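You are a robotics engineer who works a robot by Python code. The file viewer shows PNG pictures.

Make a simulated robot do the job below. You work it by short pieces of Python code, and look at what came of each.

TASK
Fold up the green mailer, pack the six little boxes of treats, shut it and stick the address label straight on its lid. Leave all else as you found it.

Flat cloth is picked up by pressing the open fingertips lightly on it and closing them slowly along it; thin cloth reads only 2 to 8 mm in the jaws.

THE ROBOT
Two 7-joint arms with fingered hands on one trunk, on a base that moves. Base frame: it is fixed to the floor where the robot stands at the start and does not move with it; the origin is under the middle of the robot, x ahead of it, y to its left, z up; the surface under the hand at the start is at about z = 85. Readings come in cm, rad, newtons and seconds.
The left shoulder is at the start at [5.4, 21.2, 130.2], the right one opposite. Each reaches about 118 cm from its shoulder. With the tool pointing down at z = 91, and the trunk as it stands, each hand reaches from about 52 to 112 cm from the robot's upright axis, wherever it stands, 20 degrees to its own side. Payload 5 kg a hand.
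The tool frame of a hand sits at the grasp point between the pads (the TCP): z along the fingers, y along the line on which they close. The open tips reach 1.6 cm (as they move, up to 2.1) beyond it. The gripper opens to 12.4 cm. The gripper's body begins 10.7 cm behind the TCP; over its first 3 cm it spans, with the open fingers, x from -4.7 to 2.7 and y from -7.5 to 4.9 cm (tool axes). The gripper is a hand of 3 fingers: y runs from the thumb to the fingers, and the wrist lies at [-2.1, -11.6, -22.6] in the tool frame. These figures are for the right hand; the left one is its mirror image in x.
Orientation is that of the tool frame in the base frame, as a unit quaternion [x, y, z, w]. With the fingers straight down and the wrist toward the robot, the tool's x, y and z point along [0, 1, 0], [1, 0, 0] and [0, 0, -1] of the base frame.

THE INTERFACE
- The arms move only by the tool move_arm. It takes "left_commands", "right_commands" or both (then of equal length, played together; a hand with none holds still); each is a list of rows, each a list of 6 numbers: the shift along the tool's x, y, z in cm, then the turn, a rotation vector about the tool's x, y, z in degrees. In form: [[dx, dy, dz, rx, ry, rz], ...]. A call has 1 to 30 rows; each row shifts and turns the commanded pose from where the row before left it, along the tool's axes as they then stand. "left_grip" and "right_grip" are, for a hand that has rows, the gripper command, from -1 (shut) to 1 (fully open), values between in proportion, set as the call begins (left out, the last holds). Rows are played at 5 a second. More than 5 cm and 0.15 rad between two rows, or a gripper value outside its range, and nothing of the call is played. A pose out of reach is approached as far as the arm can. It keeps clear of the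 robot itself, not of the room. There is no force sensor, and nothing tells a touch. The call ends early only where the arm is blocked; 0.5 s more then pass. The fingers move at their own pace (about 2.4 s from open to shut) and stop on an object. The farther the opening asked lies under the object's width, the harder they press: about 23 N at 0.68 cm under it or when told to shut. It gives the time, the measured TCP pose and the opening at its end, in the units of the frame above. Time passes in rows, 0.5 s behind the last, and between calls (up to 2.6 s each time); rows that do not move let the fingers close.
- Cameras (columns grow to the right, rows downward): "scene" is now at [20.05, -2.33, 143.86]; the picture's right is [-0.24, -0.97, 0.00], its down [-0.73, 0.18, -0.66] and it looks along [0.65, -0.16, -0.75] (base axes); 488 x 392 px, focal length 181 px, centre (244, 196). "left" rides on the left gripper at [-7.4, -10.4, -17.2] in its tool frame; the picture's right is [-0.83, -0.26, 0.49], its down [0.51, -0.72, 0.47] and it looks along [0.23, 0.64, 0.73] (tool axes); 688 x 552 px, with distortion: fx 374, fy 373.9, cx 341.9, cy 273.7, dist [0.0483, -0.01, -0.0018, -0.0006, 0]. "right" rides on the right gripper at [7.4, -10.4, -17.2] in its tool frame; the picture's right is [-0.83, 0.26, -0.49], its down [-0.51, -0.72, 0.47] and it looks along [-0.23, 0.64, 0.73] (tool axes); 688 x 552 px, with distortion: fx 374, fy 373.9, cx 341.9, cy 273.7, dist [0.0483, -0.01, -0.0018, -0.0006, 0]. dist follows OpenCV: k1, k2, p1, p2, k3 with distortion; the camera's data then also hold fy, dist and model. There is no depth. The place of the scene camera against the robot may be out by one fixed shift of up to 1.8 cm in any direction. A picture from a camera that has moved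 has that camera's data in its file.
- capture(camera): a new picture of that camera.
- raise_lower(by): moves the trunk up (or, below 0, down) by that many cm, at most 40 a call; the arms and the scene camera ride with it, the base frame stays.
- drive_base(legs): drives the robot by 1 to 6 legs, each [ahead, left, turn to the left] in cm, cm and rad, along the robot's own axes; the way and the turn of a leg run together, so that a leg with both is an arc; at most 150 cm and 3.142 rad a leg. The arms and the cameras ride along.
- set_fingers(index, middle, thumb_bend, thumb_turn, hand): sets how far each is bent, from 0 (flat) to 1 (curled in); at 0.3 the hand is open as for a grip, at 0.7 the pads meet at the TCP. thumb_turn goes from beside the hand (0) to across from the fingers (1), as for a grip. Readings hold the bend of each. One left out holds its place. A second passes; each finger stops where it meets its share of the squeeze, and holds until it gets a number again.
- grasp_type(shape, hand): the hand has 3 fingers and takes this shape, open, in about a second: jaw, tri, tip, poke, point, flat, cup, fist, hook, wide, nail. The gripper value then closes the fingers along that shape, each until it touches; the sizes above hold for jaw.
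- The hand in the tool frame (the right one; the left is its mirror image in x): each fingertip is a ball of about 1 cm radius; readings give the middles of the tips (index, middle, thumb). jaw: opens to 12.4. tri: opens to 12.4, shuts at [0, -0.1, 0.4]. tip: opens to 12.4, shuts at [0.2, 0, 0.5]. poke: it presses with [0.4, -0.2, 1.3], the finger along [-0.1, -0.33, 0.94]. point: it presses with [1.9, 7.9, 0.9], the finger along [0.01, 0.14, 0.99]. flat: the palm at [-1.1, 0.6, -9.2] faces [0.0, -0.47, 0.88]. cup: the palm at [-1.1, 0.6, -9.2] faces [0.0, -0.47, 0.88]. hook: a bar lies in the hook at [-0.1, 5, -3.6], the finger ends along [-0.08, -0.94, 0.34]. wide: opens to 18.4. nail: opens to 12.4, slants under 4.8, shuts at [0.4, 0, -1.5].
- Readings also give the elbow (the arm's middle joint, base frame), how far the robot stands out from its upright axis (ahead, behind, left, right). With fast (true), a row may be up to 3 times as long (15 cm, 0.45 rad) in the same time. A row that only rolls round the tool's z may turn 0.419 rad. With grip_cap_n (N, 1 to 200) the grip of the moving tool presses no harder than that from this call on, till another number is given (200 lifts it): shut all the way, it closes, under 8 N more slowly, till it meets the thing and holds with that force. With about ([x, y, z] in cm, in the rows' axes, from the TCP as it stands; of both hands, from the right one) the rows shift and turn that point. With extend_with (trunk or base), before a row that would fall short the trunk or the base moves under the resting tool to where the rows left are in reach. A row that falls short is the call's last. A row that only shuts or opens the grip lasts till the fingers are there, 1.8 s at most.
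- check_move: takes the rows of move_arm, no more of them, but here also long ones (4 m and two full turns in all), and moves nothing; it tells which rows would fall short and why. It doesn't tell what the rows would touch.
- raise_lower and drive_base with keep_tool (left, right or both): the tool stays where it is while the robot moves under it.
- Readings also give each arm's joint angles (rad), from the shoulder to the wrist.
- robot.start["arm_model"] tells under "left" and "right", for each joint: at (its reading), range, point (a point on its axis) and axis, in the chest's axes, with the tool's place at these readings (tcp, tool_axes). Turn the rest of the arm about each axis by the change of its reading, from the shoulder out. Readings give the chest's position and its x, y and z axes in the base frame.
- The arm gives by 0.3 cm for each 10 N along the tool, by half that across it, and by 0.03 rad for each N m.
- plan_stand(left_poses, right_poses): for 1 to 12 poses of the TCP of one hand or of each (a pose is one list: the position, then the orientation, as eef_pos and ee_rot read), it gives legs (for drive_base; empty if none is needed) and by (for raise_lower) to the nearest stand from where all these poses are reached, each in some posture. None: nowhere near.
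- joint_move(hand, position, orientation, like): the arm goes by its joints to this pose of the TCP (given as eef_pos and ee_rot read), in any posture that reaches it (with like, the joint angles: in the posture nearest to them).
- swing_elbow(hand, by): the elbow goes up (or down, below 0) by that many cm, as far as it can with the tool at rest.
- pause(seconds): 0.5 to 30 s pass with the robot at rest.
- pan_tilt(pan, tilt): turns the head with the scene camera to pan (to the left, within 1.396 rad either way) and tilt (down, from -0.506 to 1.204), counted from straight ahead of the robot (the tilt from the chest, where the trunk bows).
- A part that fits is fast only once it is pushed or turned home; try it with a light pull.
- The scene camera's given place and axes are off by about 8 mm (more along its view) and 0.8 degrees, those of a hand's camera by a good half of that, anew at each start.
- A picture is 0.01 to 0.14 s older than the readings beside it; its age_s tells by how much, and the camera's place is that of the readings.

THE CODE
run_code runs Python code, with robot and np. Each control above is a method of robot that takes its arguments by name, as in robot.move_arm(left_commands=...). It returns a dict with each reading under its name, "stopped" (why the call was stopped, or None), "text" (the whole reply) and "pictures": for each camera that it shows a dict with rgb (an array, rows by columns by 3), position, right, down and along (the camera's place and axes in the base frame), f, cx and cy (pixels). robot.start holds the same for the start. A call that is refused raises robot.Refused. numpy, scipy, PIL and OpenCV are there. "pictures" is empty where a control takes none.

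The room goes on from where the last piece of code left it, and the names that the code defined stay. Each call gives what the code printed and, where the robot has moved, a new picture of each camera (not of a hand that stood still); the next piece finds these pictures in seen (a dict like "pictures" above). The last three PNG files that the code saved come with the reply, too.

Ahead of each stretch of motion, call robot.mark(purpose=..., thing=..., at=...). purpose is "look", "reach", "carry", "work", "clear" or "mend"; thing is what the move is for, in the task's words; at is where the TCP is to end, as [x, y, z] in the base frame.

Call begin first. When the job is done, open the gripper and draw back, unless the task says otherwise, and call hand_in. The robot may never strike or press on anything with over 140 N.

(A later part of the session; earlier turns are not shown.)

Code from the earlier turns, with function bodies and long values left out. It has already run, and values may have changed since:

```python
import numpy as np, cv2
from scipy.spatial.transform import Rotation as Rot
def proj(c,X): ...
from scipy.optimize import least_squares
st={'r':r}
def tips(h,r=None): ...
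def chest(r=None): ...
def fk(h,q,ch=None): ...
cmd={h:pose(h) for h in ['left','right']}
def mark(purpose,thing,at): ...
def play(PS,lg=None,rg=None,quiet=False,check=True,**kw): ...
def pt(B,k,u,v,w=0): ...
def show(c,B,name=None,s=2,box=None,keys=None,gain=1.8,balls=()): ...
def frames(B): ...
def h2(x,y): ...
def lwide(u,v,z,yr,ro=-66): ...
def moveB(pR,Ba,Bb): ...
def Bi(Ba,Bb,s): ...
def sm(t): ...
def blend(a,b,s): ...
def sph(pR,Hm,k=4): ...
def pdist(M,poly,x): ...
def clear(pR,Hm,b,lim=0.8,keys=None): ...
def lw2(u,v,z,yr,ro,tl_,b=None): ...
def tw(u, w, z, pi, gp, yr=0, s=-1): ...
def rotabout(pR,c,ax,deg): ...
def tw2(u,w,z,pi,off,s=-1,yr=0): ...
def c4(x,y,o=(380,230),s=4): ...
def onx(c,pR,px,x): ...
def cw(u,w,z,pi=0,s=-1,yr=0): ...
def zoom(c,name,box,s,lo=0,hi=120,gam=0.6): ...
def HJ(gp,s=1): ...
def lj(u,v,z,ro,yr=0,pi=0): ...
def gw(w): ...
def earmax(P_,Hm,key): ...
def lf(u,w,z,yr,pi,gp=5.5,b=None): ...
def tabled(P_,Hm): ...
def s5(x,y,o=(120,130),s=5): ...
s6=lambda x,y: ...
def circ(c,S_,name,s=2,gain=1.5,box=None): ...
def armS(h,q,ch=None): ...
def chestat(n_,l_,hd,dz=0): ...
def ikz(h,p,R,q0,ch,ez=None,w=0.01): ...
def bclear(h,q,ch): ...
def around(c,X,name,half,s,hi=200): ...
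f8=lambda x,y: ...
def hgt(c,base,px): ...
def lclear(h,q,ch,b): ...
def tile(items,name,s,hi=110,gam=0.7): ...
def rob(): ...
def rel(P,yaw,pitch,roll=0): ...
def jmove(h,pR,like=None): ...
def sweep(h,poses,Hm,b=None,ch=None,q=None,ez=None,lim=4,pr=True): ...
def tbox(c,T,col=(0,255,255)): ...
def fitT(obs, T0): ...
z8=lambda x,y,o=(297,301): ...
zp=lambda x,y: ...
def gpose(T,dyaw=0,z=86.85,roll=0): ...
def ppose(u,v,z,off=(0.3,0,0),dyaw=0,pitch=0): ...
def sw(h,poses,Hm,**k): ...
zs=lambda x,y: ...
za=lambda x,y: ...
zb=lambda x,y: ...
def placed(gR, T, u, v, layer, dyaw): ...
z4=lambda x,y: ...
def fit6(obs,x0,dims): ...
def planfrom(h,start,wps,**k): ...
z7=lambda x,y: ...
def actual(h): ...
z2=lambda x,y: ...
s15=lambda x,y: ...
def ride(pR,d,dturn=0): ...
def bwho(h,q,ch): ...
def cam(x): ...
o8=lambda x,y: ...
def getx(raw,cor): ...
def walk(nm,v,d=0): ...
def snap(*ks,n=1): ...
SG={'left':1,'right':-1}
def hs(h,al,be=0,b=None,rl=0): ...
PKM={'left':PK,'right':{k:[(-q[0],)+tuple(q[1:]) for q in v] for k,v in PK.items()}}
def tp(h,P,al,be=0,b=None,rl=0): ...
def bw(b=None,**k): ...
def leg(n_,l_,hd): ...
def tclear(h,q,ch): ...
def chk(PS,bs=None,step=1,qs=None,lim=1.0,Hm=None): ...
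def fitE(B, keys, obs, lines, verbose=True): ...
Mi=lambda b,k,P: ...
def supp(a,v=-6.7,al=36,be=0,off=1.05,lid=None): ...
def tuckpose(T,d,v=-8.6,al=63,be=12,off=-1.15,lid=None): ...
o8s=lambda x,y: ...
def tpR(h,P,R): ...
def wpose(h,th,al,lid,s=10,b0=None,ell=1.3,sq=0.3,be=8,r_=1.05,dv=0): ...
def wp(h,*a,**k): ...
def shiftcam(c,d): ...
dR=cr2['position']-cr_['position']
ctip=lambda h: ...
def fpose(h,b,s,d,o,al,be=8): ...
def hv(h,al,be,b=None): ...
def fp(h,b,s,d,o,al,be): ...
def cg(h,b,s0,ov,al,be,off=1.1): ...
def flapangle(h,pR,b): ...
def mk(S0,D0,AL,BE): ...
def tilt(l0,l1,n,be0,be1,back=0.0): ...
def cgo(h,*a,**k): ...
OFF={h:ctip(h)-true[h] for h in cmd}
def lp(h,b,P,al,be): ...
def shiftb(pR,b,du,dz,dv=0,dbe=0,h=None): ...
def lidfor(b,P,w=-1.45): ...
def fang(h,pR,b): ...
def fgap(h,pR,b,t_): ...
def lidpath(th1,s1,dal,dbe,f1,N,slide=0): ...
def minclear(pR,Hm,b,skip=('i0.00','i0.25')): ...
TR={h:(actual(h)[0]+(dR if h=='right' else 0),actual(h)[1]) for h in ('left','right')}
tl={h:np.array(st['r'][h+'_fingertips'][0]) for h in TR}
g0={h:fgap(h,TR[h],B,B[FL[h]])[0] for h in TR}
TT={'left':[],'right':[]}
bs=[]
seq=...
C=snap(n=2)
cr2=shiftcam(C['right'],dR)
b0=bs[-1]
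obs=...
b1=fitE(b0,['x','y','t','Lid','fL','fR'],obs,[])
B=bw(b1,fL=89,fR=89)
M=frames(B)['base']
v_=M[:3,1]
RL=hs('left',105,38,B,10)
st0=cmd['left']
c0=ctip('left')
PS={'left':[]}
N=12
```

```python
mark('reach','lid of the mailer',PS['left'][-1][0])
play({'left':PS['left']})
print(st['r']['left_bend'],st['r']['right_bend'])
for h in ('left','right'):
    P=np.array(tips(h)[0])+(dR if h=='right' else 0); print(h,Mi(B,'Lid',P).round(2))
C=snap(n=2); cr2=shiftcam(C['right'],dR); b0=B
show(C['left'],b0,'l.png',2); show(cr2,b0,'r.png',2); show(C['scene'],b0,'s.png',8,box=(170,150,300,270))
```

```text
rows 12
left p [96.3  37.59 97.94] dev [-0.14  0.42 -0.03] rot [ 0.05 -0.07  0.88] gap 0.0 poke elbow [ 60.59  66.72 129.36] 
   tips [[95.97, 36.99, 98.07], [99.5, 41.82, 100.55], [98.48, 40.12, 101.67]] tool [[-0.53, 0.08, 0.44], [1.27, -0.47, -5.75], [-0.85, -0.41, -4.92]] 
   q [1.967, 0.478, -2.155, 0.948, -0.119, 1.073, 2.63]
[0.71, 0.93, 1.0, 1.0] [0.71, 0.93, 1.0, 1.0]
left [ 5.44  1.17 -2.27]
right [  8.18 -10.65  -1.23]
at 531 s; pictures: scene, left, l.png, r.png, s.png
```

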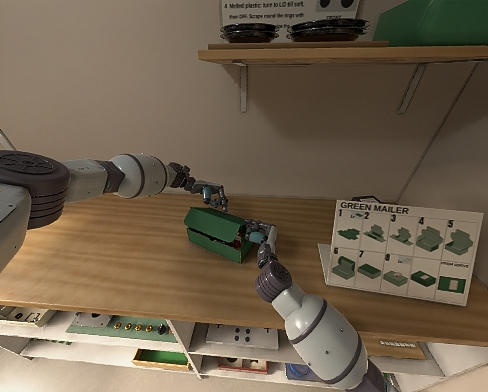

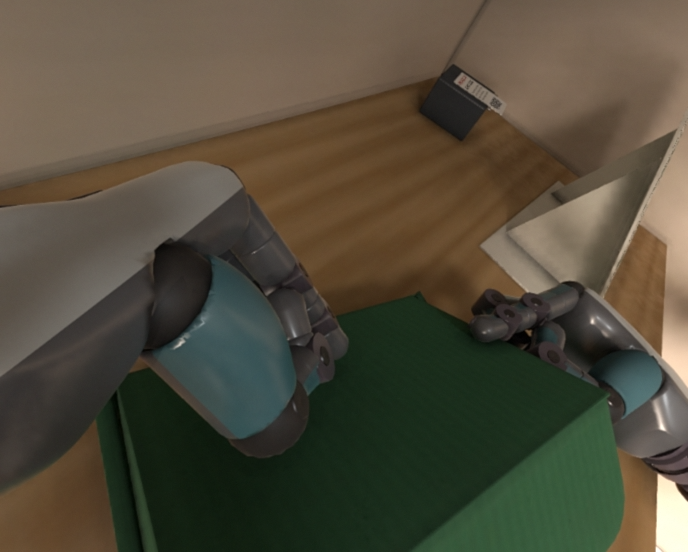

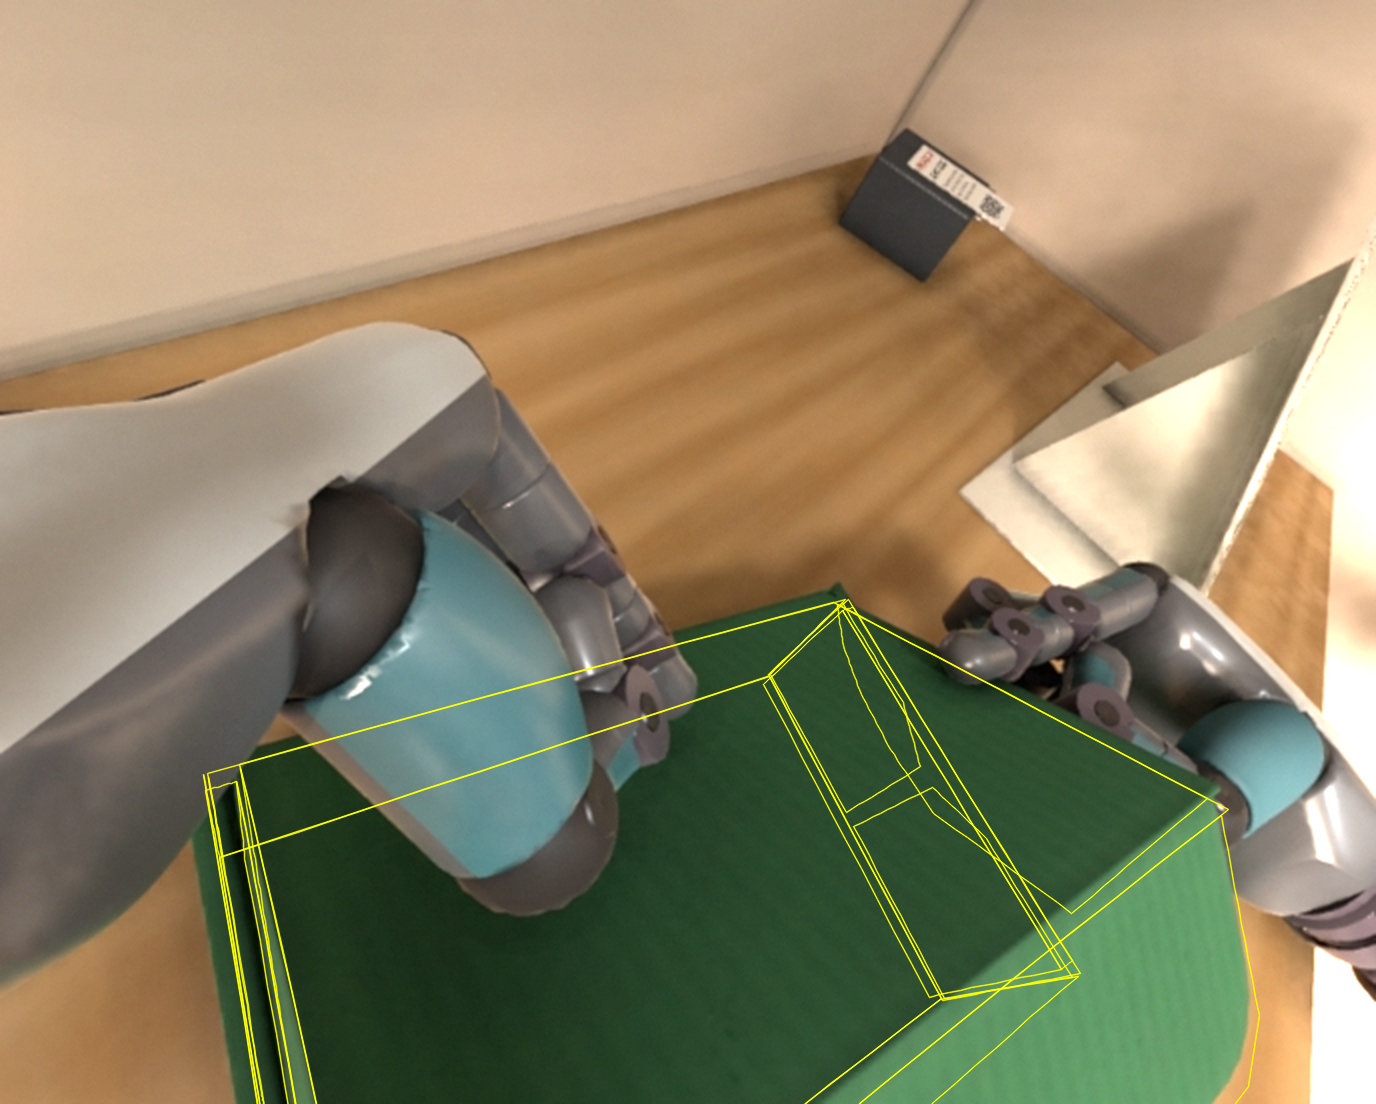

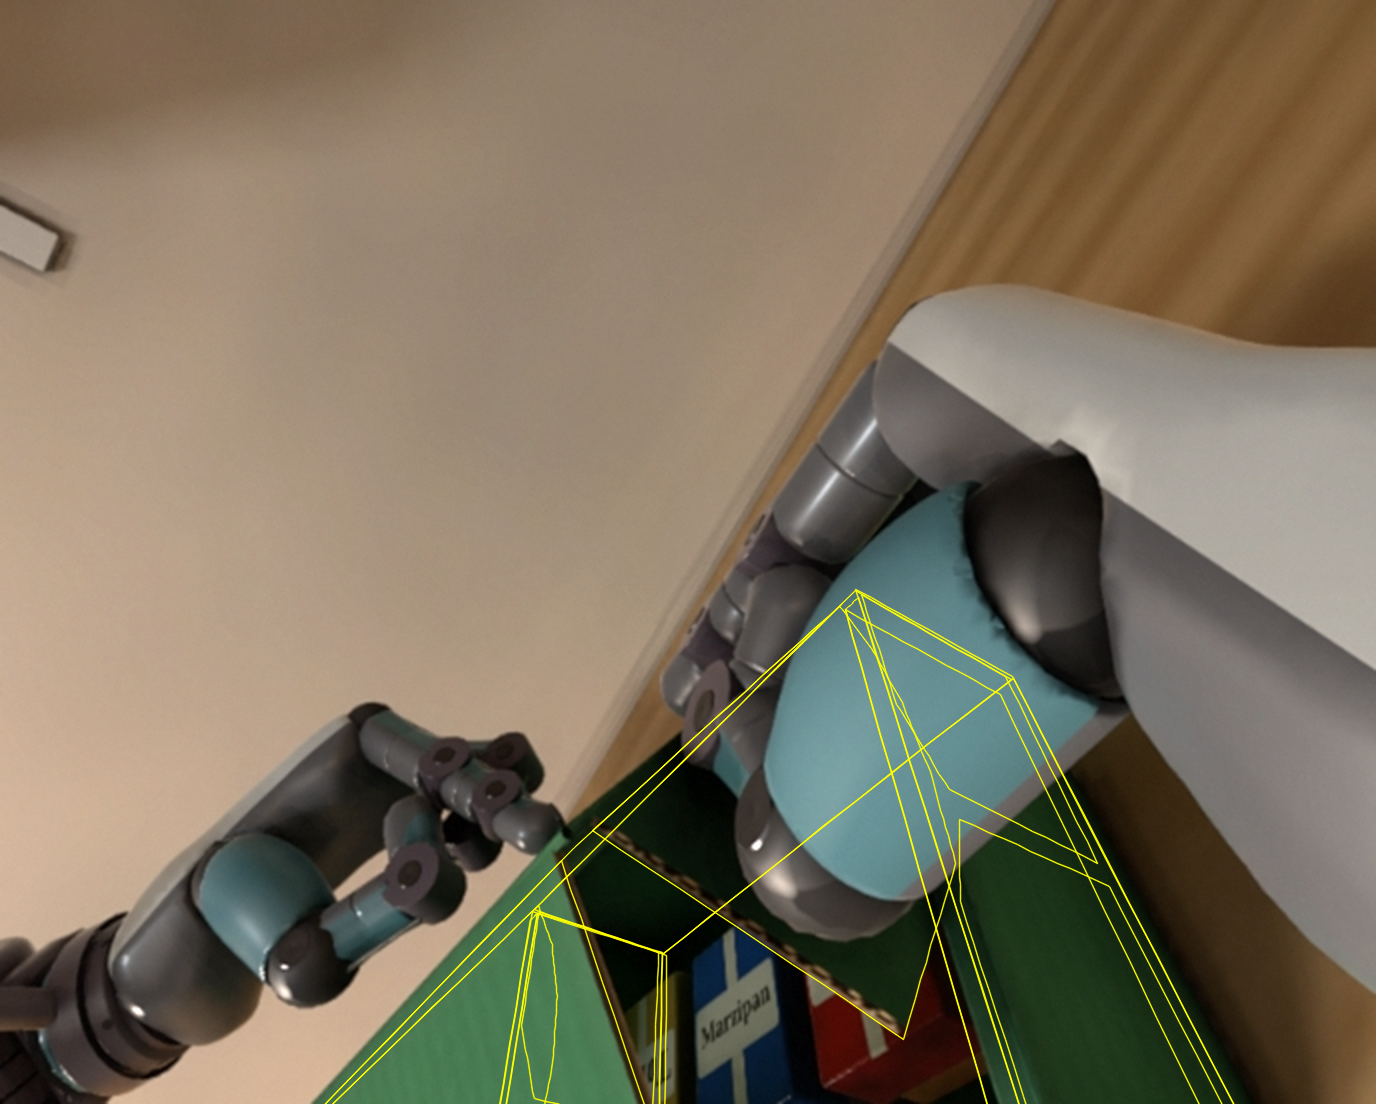

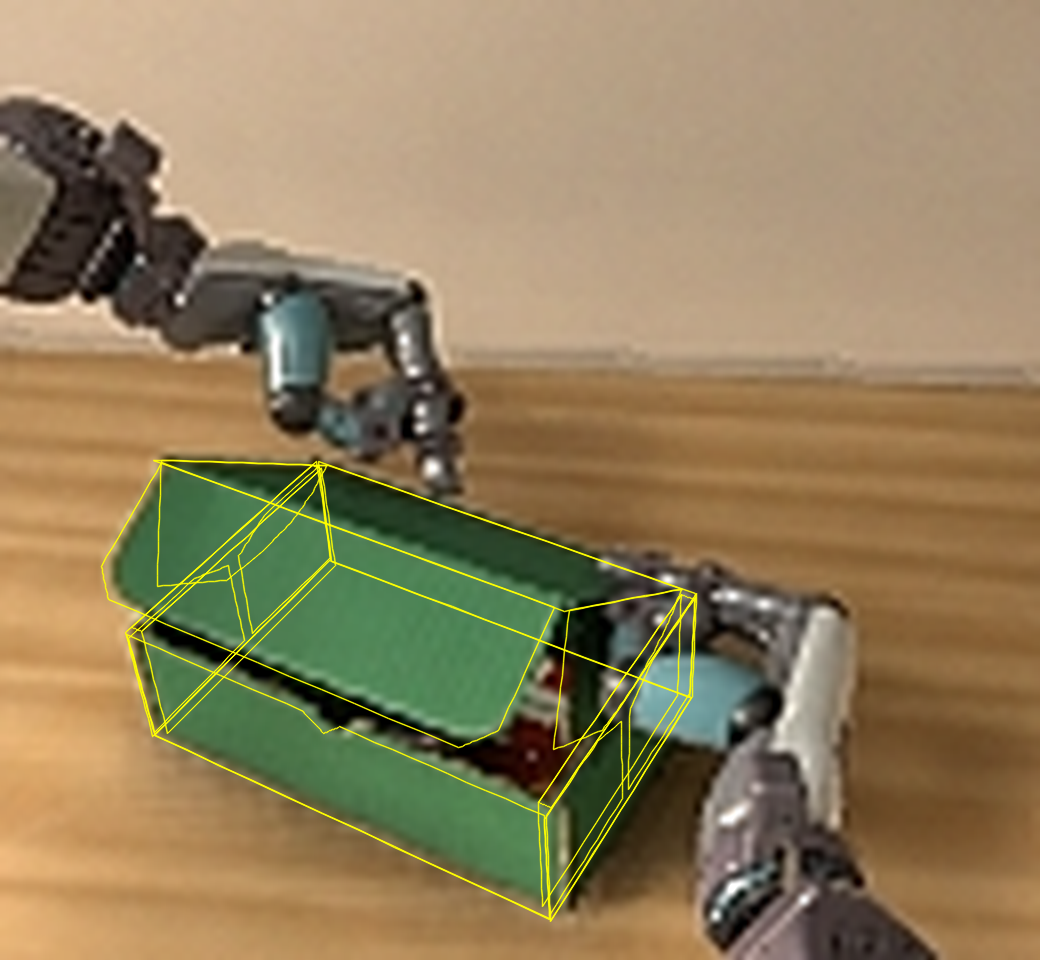

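```python
zoom(C['left'],'a.png',(380,270,660,470),5,0,140,0.6); zoom(C['left'],'b.png',(80,350,220,552),5,0,100,0.6)
print(np.round([2*(np.array(proj(C['left'],x))+.5) for x in [np.array(tips('right')[0]),np.array(tips('right')[0])+dR]],0))
print(np.round([2*(np.array(proj(cr2,x))+.5) for x in [np.array(tips('left')[0]),np.array(tips('left')[2])]],0))
```

```text
[[971. 660.]
 [982. 664.]]
[[539. 817.]
 [419. 814.]]
at 531 s; pictures: a.png, b.png
```

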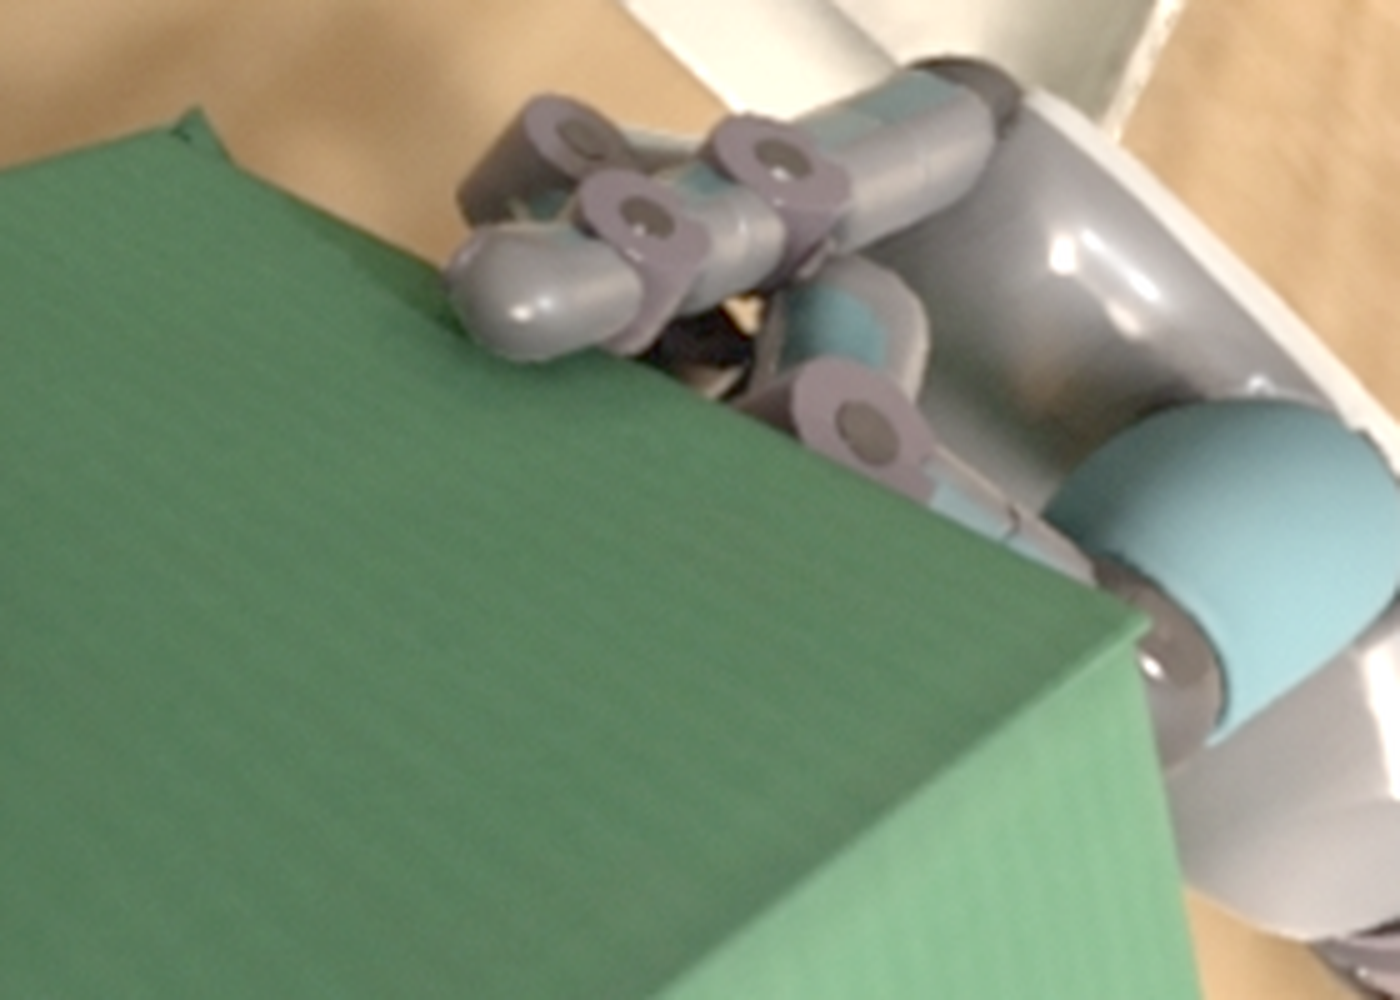

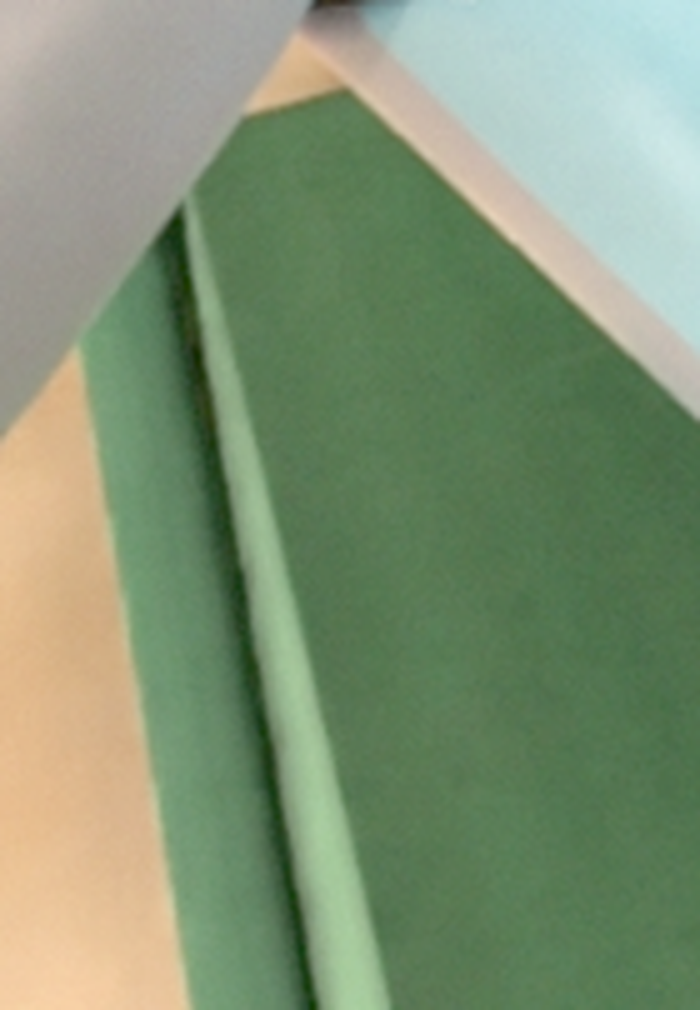

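```python
za=lambda x,y:s5(x,y,(380,270),5); zb=lambda x,y:s5(x,y,(80,350),5)
def fdr(x):
    return np.r_[np.array(proj(C['left'],np.array(tips('right')[0])+x))-za(520,295),np.array(proj(shiftcam(C['right'],x),np.array(tips('left')[0])))-h2(524,826),2*(x-dR)]
s_=least_squares(fdr,dR); print(s_.x.round(2),s_.fun.round(1)); dR=s_.x; cr2=shiftcam(C['right'],dR)
obs=[(C['left'],'Lid',15.85,-11.75,*za(1146,625)),(C['left'],'Lid',0,-11.75,*za(178,135)),(cr2,'Lid',15.85,-11.75,*h2(568,830)),(cr2,'fR',12.8,-6.84,*h2(903,1022)),
(C['scene'],'F',-7.84,12.5,*o8s(138,632)),(C['scene'],'F',0,12.5,*o8s(163,733)),(C['scene'],'F',0,-12.5,*o8s(564,907))]
lines=[(C['left'],'Lid',(0,-11),(0,11),[zb(290,108),za(20,172)]),(C['left'],'Lid',(0,11.75),(15,11.75),[zb(205,260),zb(310,700),zb(385,1000)]),(C['left'],'Lid',(15.85,-11),(15.85,11),[h2(900,1030),h2(1100,872)])]
b1=fitE(B,['x','y','t','Lid','fR'],obs,lines)
for h in ('left','right'):
    P=np.array(tips(h)[0])+(dR if h=='right' else 0); print(h,Mi(b1,'Lid',P).round(2))
show(C['left'],b1,'l.png',2); show(cr2,b1,'r.png',2)
```

```text
[ 0.07 -0.3  -0.25] [ 0.1 -0.2  0.1 -0.3  0.7 -0.6 -0.9]
{'x': 91.21, 'y': 37.71, 't': -22.49, 'Lid': 55.83, 'fR': 86.06} res [-3.1  0.6 -2.7 -1.6 -5.   3.7 -1.4 -2.7 -0.5 -0.  -0.2 -0.  -0.6  0.3 -0.2 -1.   1.9  2.4  1.9  2.   1.7]
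left [ 5.8   1.16 -2.05]
right [  8.05 -10.78  -0.83]
at 531 s; pictures: l.png, r.png
```

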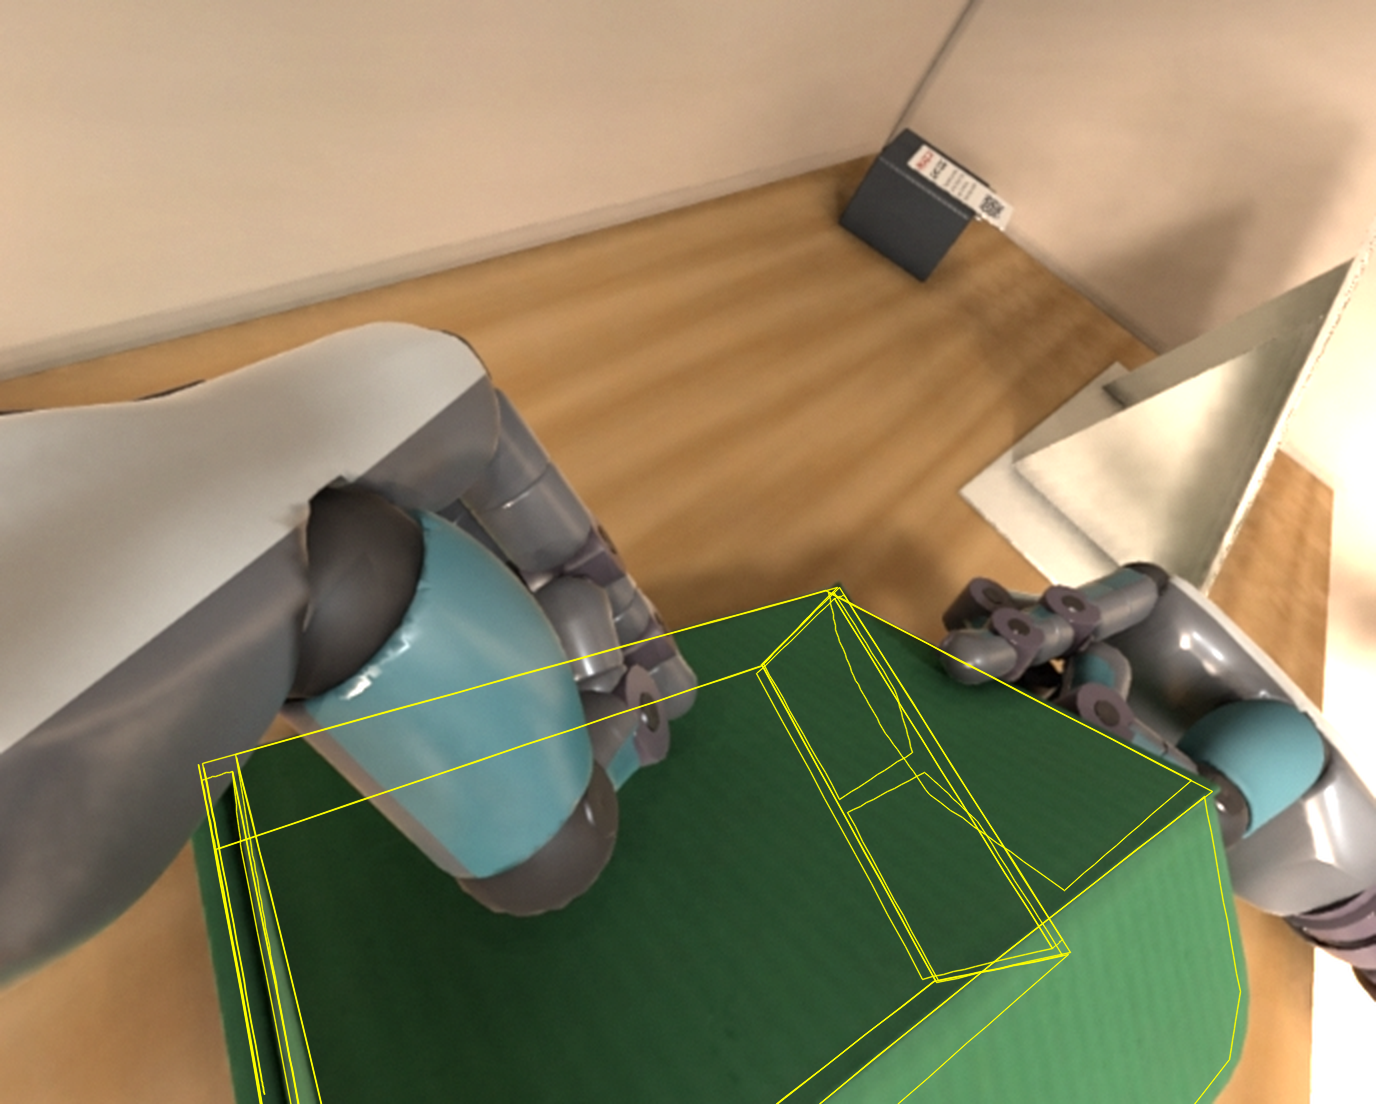

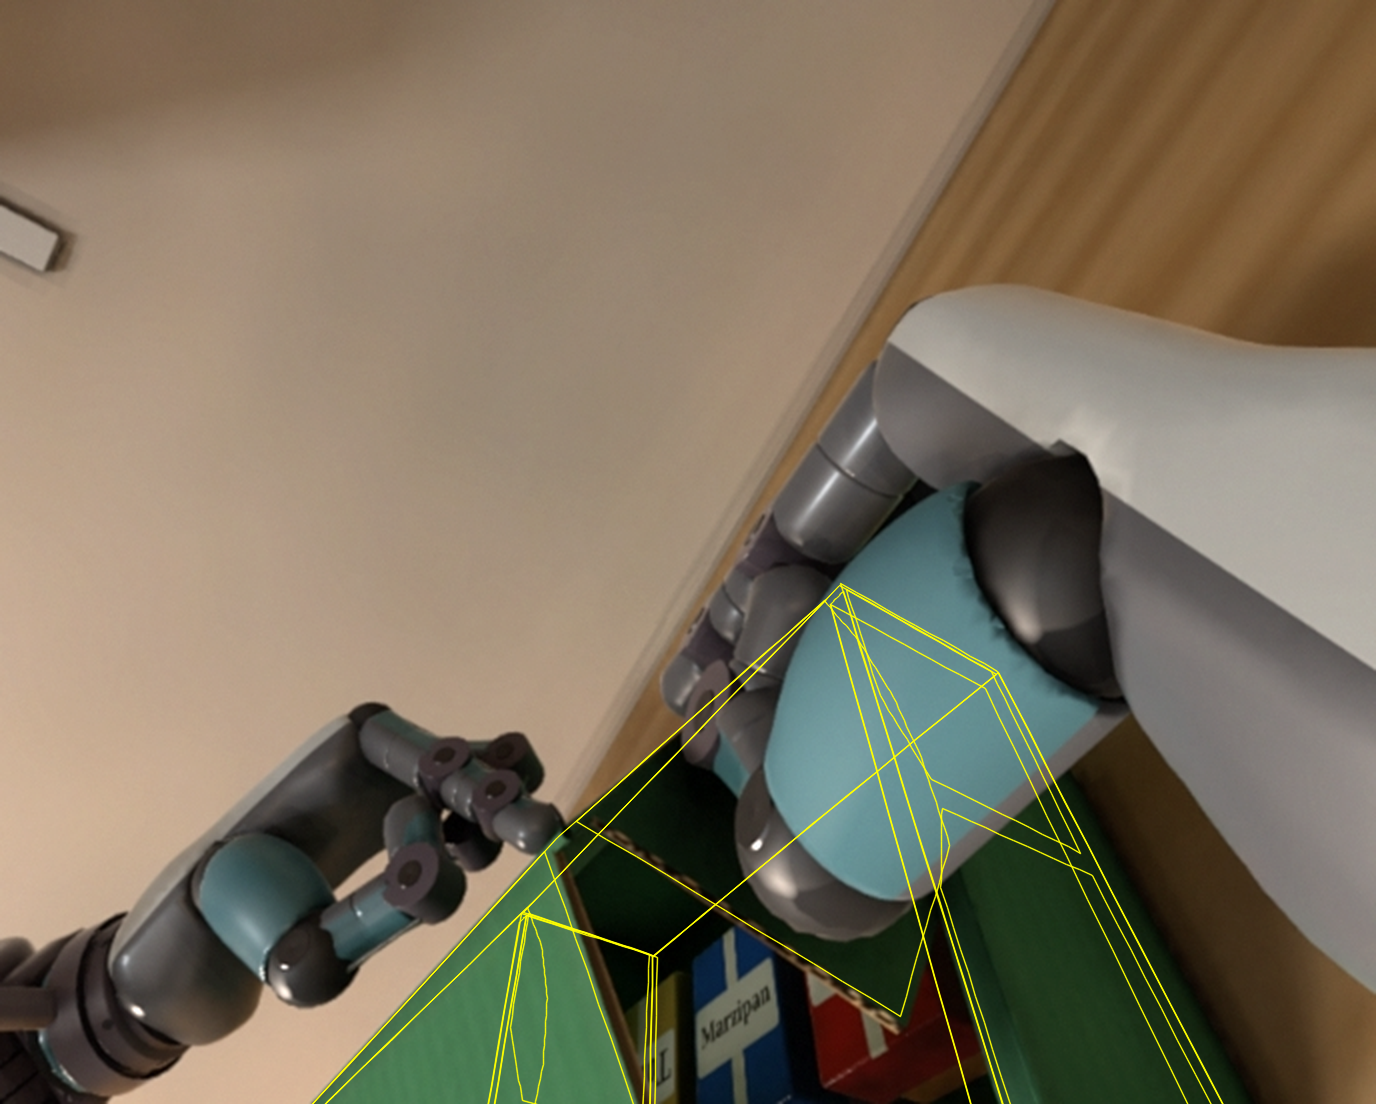

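```python
B=bw(b1,fL=88,fR=88,Lid=55.3,x=91.05,y=37.8,t=-22.8); M=frames(B)['base']; u_=M[:3,0]; v_=M[:3,1]
for h in ('left','right'):
    P=np.array(tips(h)[0])+(dR if h=='right' else 0); print(h,Mi(B,'Lid',P).round(2),Mi(B,'base',P).round(2))
nL=-frames(B)['Lid'][:3,2]
RR=hs('right',35,25,B,0)
# left down
L0=cmd['left']; L1=(L0[0]-nL*1.0+[0,0,-0.15],L0[1])
# right way round
c0=ctip('right'); offR=c0-(np.array(tips('right')[0])+dR); print('offR',offR.round(2))
bb=lambda u,v,z: (M@[u,v,z,1])[:3]
q0=Mi(B,'base',c0); PT=pt(B,'T',6.0,-1.0,-2.6)+offR; qT=Mi(B,'base',PT); print(q0,qT)
from scipy.interpolate import CubicSpline
K_=np.array([q0,q0+[0.0,-1.8,0.7],[-2.0,-14.3,16.0],[-8.5,-13.0,18.0],[-11.5,-7,17.8],qT]); d_=np.r_[0,np.cumsum(np.linalg.norm(np.diff(K_,axis=0),axis=1))]
sp=CubicSpline(d_/d_[-1],K_); N=15; PR=[]
for i in range(1,N+1):
    f=i/N; f=0.5*f+0.5*f*f*(3-2*f); fr=np.clip((f-0.15)/0.8,0,1)
    R=blend(cmd['right'],(c0,RR),fr)[1]; PR.append(tpR('right',bb(*sp(f)),R))
PS={'left':[blend(L0,L1,f) for f in (0.4,0.75,1)]+[L1]*(N+1),'right':[cmd['right']]*4+PR}
chk(PS,B,step=1,lim=1.2)
```

```text
left [ 5.68  1.16 -2.1 ] [ 4.85  1.16 12.87]
right [  7.86 -10.8   -0.89] [  2.37 -10.8   13.16]
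offR [0.01 0.45 0.15]
[  2.2  -10.38  13.32] [-11.3   -0.58  16.48]
0 hh 15.3  | l e0.0 el[ 61.  66. 129.] q5 1.1 q6 2.6 bd 41 tb 11 {'Lid:i0.00': 0.76} | r e0.0 el[ 36. -14.  87.] q5 -0.8 q6 2.6 bd 14 tb 2 {'Lid:i0.00': -0.21, 'fR:i0.50': -0.08, 'Lid:t1.00': 0.4, 'fR:t1.00': 0.19}
1 hh 15.2  | l e0.0 el[ 61.  67. 129.] q5 1.1 q6 2.6 bd 41 tb 11 {'Lid:i0.00': 0.37} | r e0.0 el[ 36. -14.  87.] q5 -0.8 q6 2.6 bd 14 tb 2 {'Lid:i0.00': -0.21, 'fR:i0.50': -0.08, 'Lid:t1.00': 0.4, 'fR:t1.00': 0.19}
2 hh 15.2  | l e0.0 el[ 61.  67. 129.] q5 1.1 q6 2.6 bd 41 tb 10 {'Lid:i0.00': 0.09, 'Lid:t2.00': 1.07} | r e0.0 el[ 36. -14.  87.] q5 -0.8 q6 2.6 bd 14 tb 2 {'Lid:i0.00': -0.21, 'fR:i0.50': -0.08, 'Lid:t1.00': 0.4, 'fR:t1.00': 0.19}
3 hh 15.2  | l e0.0 el[ 61.  67. 129.] q5 1.1 q6 2.6 bd 41 tb 10 {'Lid:i0.00': 0.09, 'Lid:t2.00': 1.07} | r e0.0 el[ 36. -14.  87.] q5 -0.8 q6 2.6 bd 14 tb 2 {'Lid:i0.00': -0.21, 'fR:i0.50': -0.08, 'Lid:t1.00': 0.4, 'fR:t1.00': 0.19}
4 hh 16.2  | l e0.0 el[ 61.  67. 129.] q5 1.1 q6 2.6 bd 41 tb 10 {'Lid:i0.00': 0.09, 'Lid:t2.00': 1.07} | r e0.0 el[ 36. -15.  87.] q5 -0.8 q6 2.6 bd 14 tb 3 {'Lid:i0.00': 0.2, 'fR:i0.00': 0.21}
5 hh 17.3  | l e0.0 el[ 61.  67. 129.] q5 1.1 q6 2.6 bd 41 tb 10 {'Lid:i0.00': 0.09, 'Lid:t2.00': 1.07} | r e0.0 el[ 35. -16.  87.] q5 -0.8 q6 2.6 bd 14 tb 3 {'Lid:i0.00': 0.65, 'fR:i0.00': 0.65}
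6 hh 18.5  | l e0.0 el[ 61.  67. 129.] q5 1.1 q6 2.6 bd 41 tb 10 {'Lid:i0.00': 0.09, 'Lid:t2.00': 1.07} | r e0.0 el[ 35. -16.  87.] q5 -0.8 q6 2.6 bd 14 tb 4 {'Lid:i0.00': 1.18, 'fR:i0.00': 1.18}
7 hh 20.1  | l e0.0 el[ 61.  67. 129.] q5 1.1 q6 2.6 bd 41 tb 10 {'Lid:i0.00': 0.09, 'Lid:t2.00': 1.07} | r e0.0 el[ 34. -15.  87.] q5 -0.9 q6 2.6 bd 15 tb 6 {}
8 hh 21.6  | l e0.0 el[ 61.  67. 129.] q5 1.1 q6 2.6 bd 41 tb 10 {'Lid:i0.00': 0.09, 'Lid:t2.00': 1.07} | r e0.0 el[ 33. -13.  86.] q5 -1.1 q6 2.5 bd 17 tb 8 {}
9 hh 23.1  | l e0.0 el[ 61.  67. 129.] q5 1.1 q6 2.6 bd 41 tb 10 {'Lid:i0.00': 0.09, 'Lid:t2.00': 1.07} | r e0.0 el[ 32. -10.  85.] q5 -1.2 q6 2.5 bd 19 tb 9 {}
10 hh 24.2  | l e0.0 el[ 61.  67. 129.] q5 1.1 q6 2.6 bd 41 tb 10 {'Lid:i0.00': 0.09, 'Lid:t2.00': 1.07} | r e0.0 el[32. -7. 84.] q5 -1.3 q6 2.4 bd 20 tb 11 {}
11 hh 24.1  | l e0.0 el[ 61.  67. 129.] q5 1.1 q6 2.6 bd 41 tb 10 {'Lid:i0.00': 0.09, 'Lid:t2.00': 1.07} | r e0.0 el[32. -3. 83.] q5 -1.4 q6 2.4 bd 22 tb 12 {}
12 hh 22.1  | l e0.0 el[ 61.  67. 129.] q5 1.1 q6 2.6 bd 41 tb 10 {'Lid:i0.00': 0.09, 'Lid:t2.00': 1.07} | r e0.0 el[32.  2. 83.] q5 -1.5 q6 2.4 bd 25 tb 12 {}
13 hh 19.2  | l e0.0 el[ 61.  67. 129.] q5 1.1 q6 2.6 bd 41 tb 10 {'Lid:i0.00': 0.09, 'Lid:t2.00': 1.07} | r e0.0 el[33.  6. 83.] q5 -1.6 q6 2.4 bd 27 tb 12 {}
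14 hh 17.0  | l e0.0 el[ 61.  67. 129.] q5 1.1 q6 2.6 bd 41 tb 10 {'Lid:i0.00': 0.09, 'Lid:t2.00': 1.07} | r e0.0 el[33.  9. 84.] q5 -1.6 q6 2.4 bd 29 tb 12 {}
15 hh 15.1  | l e0.0 el[ 61.  67. 129.] q5 1.1 q6 2.6 bd 41 tb 10 {'Lid:i0.00': 0.09, 'Lid:t2.00': 1.07} | r e0.0 el[34. 12. 85.] q5 -1.7 q6 2.4 bd 31 tb 12 {}
16 hh 13.4  | l e0.0 el[ 61.  67. 129.] q5 1.1 q6 2.6 bd 41 tb 10 {'Lid:i0.00': 0.09, 'Lid:t2.00': 1.07} | r e0.0 el[35. 15. 86.] q5 -1.7 q6 2.4 bd 33 tb 12 {}
17 hh 12.4  | l e0.0 el[ 61.  67. 129.] q5 1.1 q6 2.6 bd 41 tb 10 {'Lid:i0.00': 0.09, 'Lid:t2.00': 1.07} | r e0.0 el[35. 17. 86.] q5 -1.7 q6 2.4 bd 34 tb 12 {}
18 hh 12.3  | l e0.0 el[ 61.  67. 129.] q5 1.1 q6 2.6 bd 41 tb 10 {'Lid:i0.00': 0.09, 'Lid:t2.00': 1.07} | r e0.0 el[35. 17. 87.] q5 -1.7 q6 2.4 bd 34 tb 12 {}
at 531 s; pictures: none, as the robot has not moved
```

```python
q0=np.array(st['r']['right_joint angles']); ch=chest()
for al,be,rl in ((35,25,0),(43,25,0),(43,25,15),(43,25,-15),(50,25,15),(50,30,25)):
    out=[]
    for th_,T_,d_ in ((55,66,6),(57,105,5.5),(70,102,2.6)):
        b=bw(B,Lid=th_,T=T_); pr=tp('right',pt(b,'T',d_,-2,-1.1),al,be,b,rl); q,e=ikz('right',*pr,q0,ch); mc=minclear(pr,PKM['right'],b,('i0.00','i0.25','i0.50','i0.75')); out.append('%.1f %s'%(mc[0],mc[1:]))
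    print(al,be,rl,'e%.1f'%e,q.round(1),fk('right',q,ch)[2][3].round(0),out,'tuck n in tool',(pr[1].T@(-frames(b)['T'][:3,2])).round(2))
```

```text
35 25 0 e0.0 [ 0.6 -0.2 -0.8  1.8 -1.1 -1.6  2.5] [34. 14. 85.] ["0.6 ('T', 'm2.00')", "0.9 ('T', 'i1.00')", "0.8 ('T', 'i1.00')"] tuck n in tool [-0.27 -0.55 -0.79]
43 25 0 e0.0 [ 0.6 -0.1 -0.8  1.9 -0.9 -1.5  2.4] [34. 11. 85.] ["-0.2 ('T', 'm2.00')", "0.6 ('T', 'i1.00')", "0.6 ('T', 'i1.00')"] tuck n in tool [-0.26 -0.66 -0.7 ]
43 25 15 e0.0 [ 0.6 -0.1 -0.8  1.9 -0.9 -1.6  2.2] [36.  9. 85.] ["0.4 ('T', 'm2.00')", "0.5 ('T', 'm2.00')", "0.5 ('T', 'i1.00')"] tuck n in tool [-0.18 -0.71 -0.68]
43 25 -15 e0.0 [ 0.5 -0.2 -0.7  1.9 -1.  -1.5  2.6] [32. 13. 85.] ["0.4 ('T', 'i1.00')", "0.7 ('T', 'i1.00')", "0.7 ('T', 'i1.00')"] tuck n in tool [-0.32 -0.6  -0.74]
50 25 15 e0.0 [ 0.6  0.  -0.8  2.  -0.8 -1.5  2.2] [38.  5. 85.] ["0.0 ('T', 'm2.00')", "-0.3 ('T', 'm2.00')", "-0.3 ('T', 'm2.00')"] tuck n in tool [-0.13 -0.79 -0.6 ]
50 30 25 e0.0 [ 0.7  0.1 -0.9  2.  -0.7 -1.6  2. ] [41.  4. 86.] ["0.7 ('T', 'm2.00')", "-0.4 ('T', 'm2.00')", "-0.7 ('T', 'm2.00')"] tuck n in tool [-0.13 -0.82 -0.55]
at 531 s; pictures: none, as the robot has not moved
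```

```python
RR=hs('right',34,24,B,0)
PT=pt(B,'T',6.0,-2.0,-2.6)+offR; qT=Mi(B,'base',PT); q0=Mi(B,'base',c0)
K_=np.array([q0,q0+[0.0,-1.8,0.7],[-2.0,-14.3,16.0],[-8.5,-13.0,18.0],[-11.5,-7.5,17.8],qT]); d_=np.r_[0,np.cumsum(np.linalg.norm(np.diff(K_,axis=0),axis=1))]
sp=CubicSpline(d_/d_[-1],K_); N=15; PR=[]
for i in range(1,N+1):
    f=i/N; f=0.5*f+0.5*f*f*(3-2*f); fr=np.clip((f-0.15)/0.8,0,1)
    R=blend(cmd['right'],(c0,RR),fr)[1]; PR.append(tpR('right',bb(*sp(f)),R))
PS={'left':[blend(L0,L1,f) for f in (0.4,0.75,1)]+[L1]*(N+1),'right':[cmd['right']]*4+PR}
mark('reach','tuck flap of the lid',PR[-1][0])
play(PS)
print(st['r']['left_bend'],st['r']['right_bend'])
C=snap(n=2); cr2=shiftcam(C['right'],dR); b0=B
show(C['left'],b0,'l.png',2); show(cr2,b0,'r.png',2); show(C['scene'],b0,'s.png',8,box=(170,150,300,270))
```

```text
rows 19
left p [95.76 37.67 97.16] dev [-0.14  0.28  0.15] rot [-0.14 -0.07  0.82] gap 0.0 poke elbow [ 60.36  67.27 129.15] 
   tips [[95.51, 37.12, 97.2], [98.96, 41.9, 99.75], [97.95, 40.21, 100.89]] tool [[-0.41, 0.13, 0.42], [1.27, -0.47, -5.75], [-0.85, -0.41, -4.92]] 
   q [1.951, 0.487, -2.154, 0.956, -0.119, 1.063, 2.62]
right p [ 79.52  40.56 101.66] dev [ 0.07 -0.22  0.24] rot [-0.01 -0.35 -0.16] gap 0.01 poke elbow [43.58 10.79 88.32] 
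   tips [[80.15, 40.53, 101.99], [73.76, 39.85, 102.55], [75.26, 39.85, 104.33]] tool [[0.55, 0.07, 0.45], [-1.33, -0.36, -5.71], [0.88, -0.46, -4.98]] 
   q [0.806, -0.091, -0.995, 1.864, -0.916, -1.923, 2.569]
[0.71, 0.93, 1.0, 1.0] [0.7, 0.93, 1.0, 1.0]
at 535 s; pictures: scene, right, left, l.png, r.png, s.png
```

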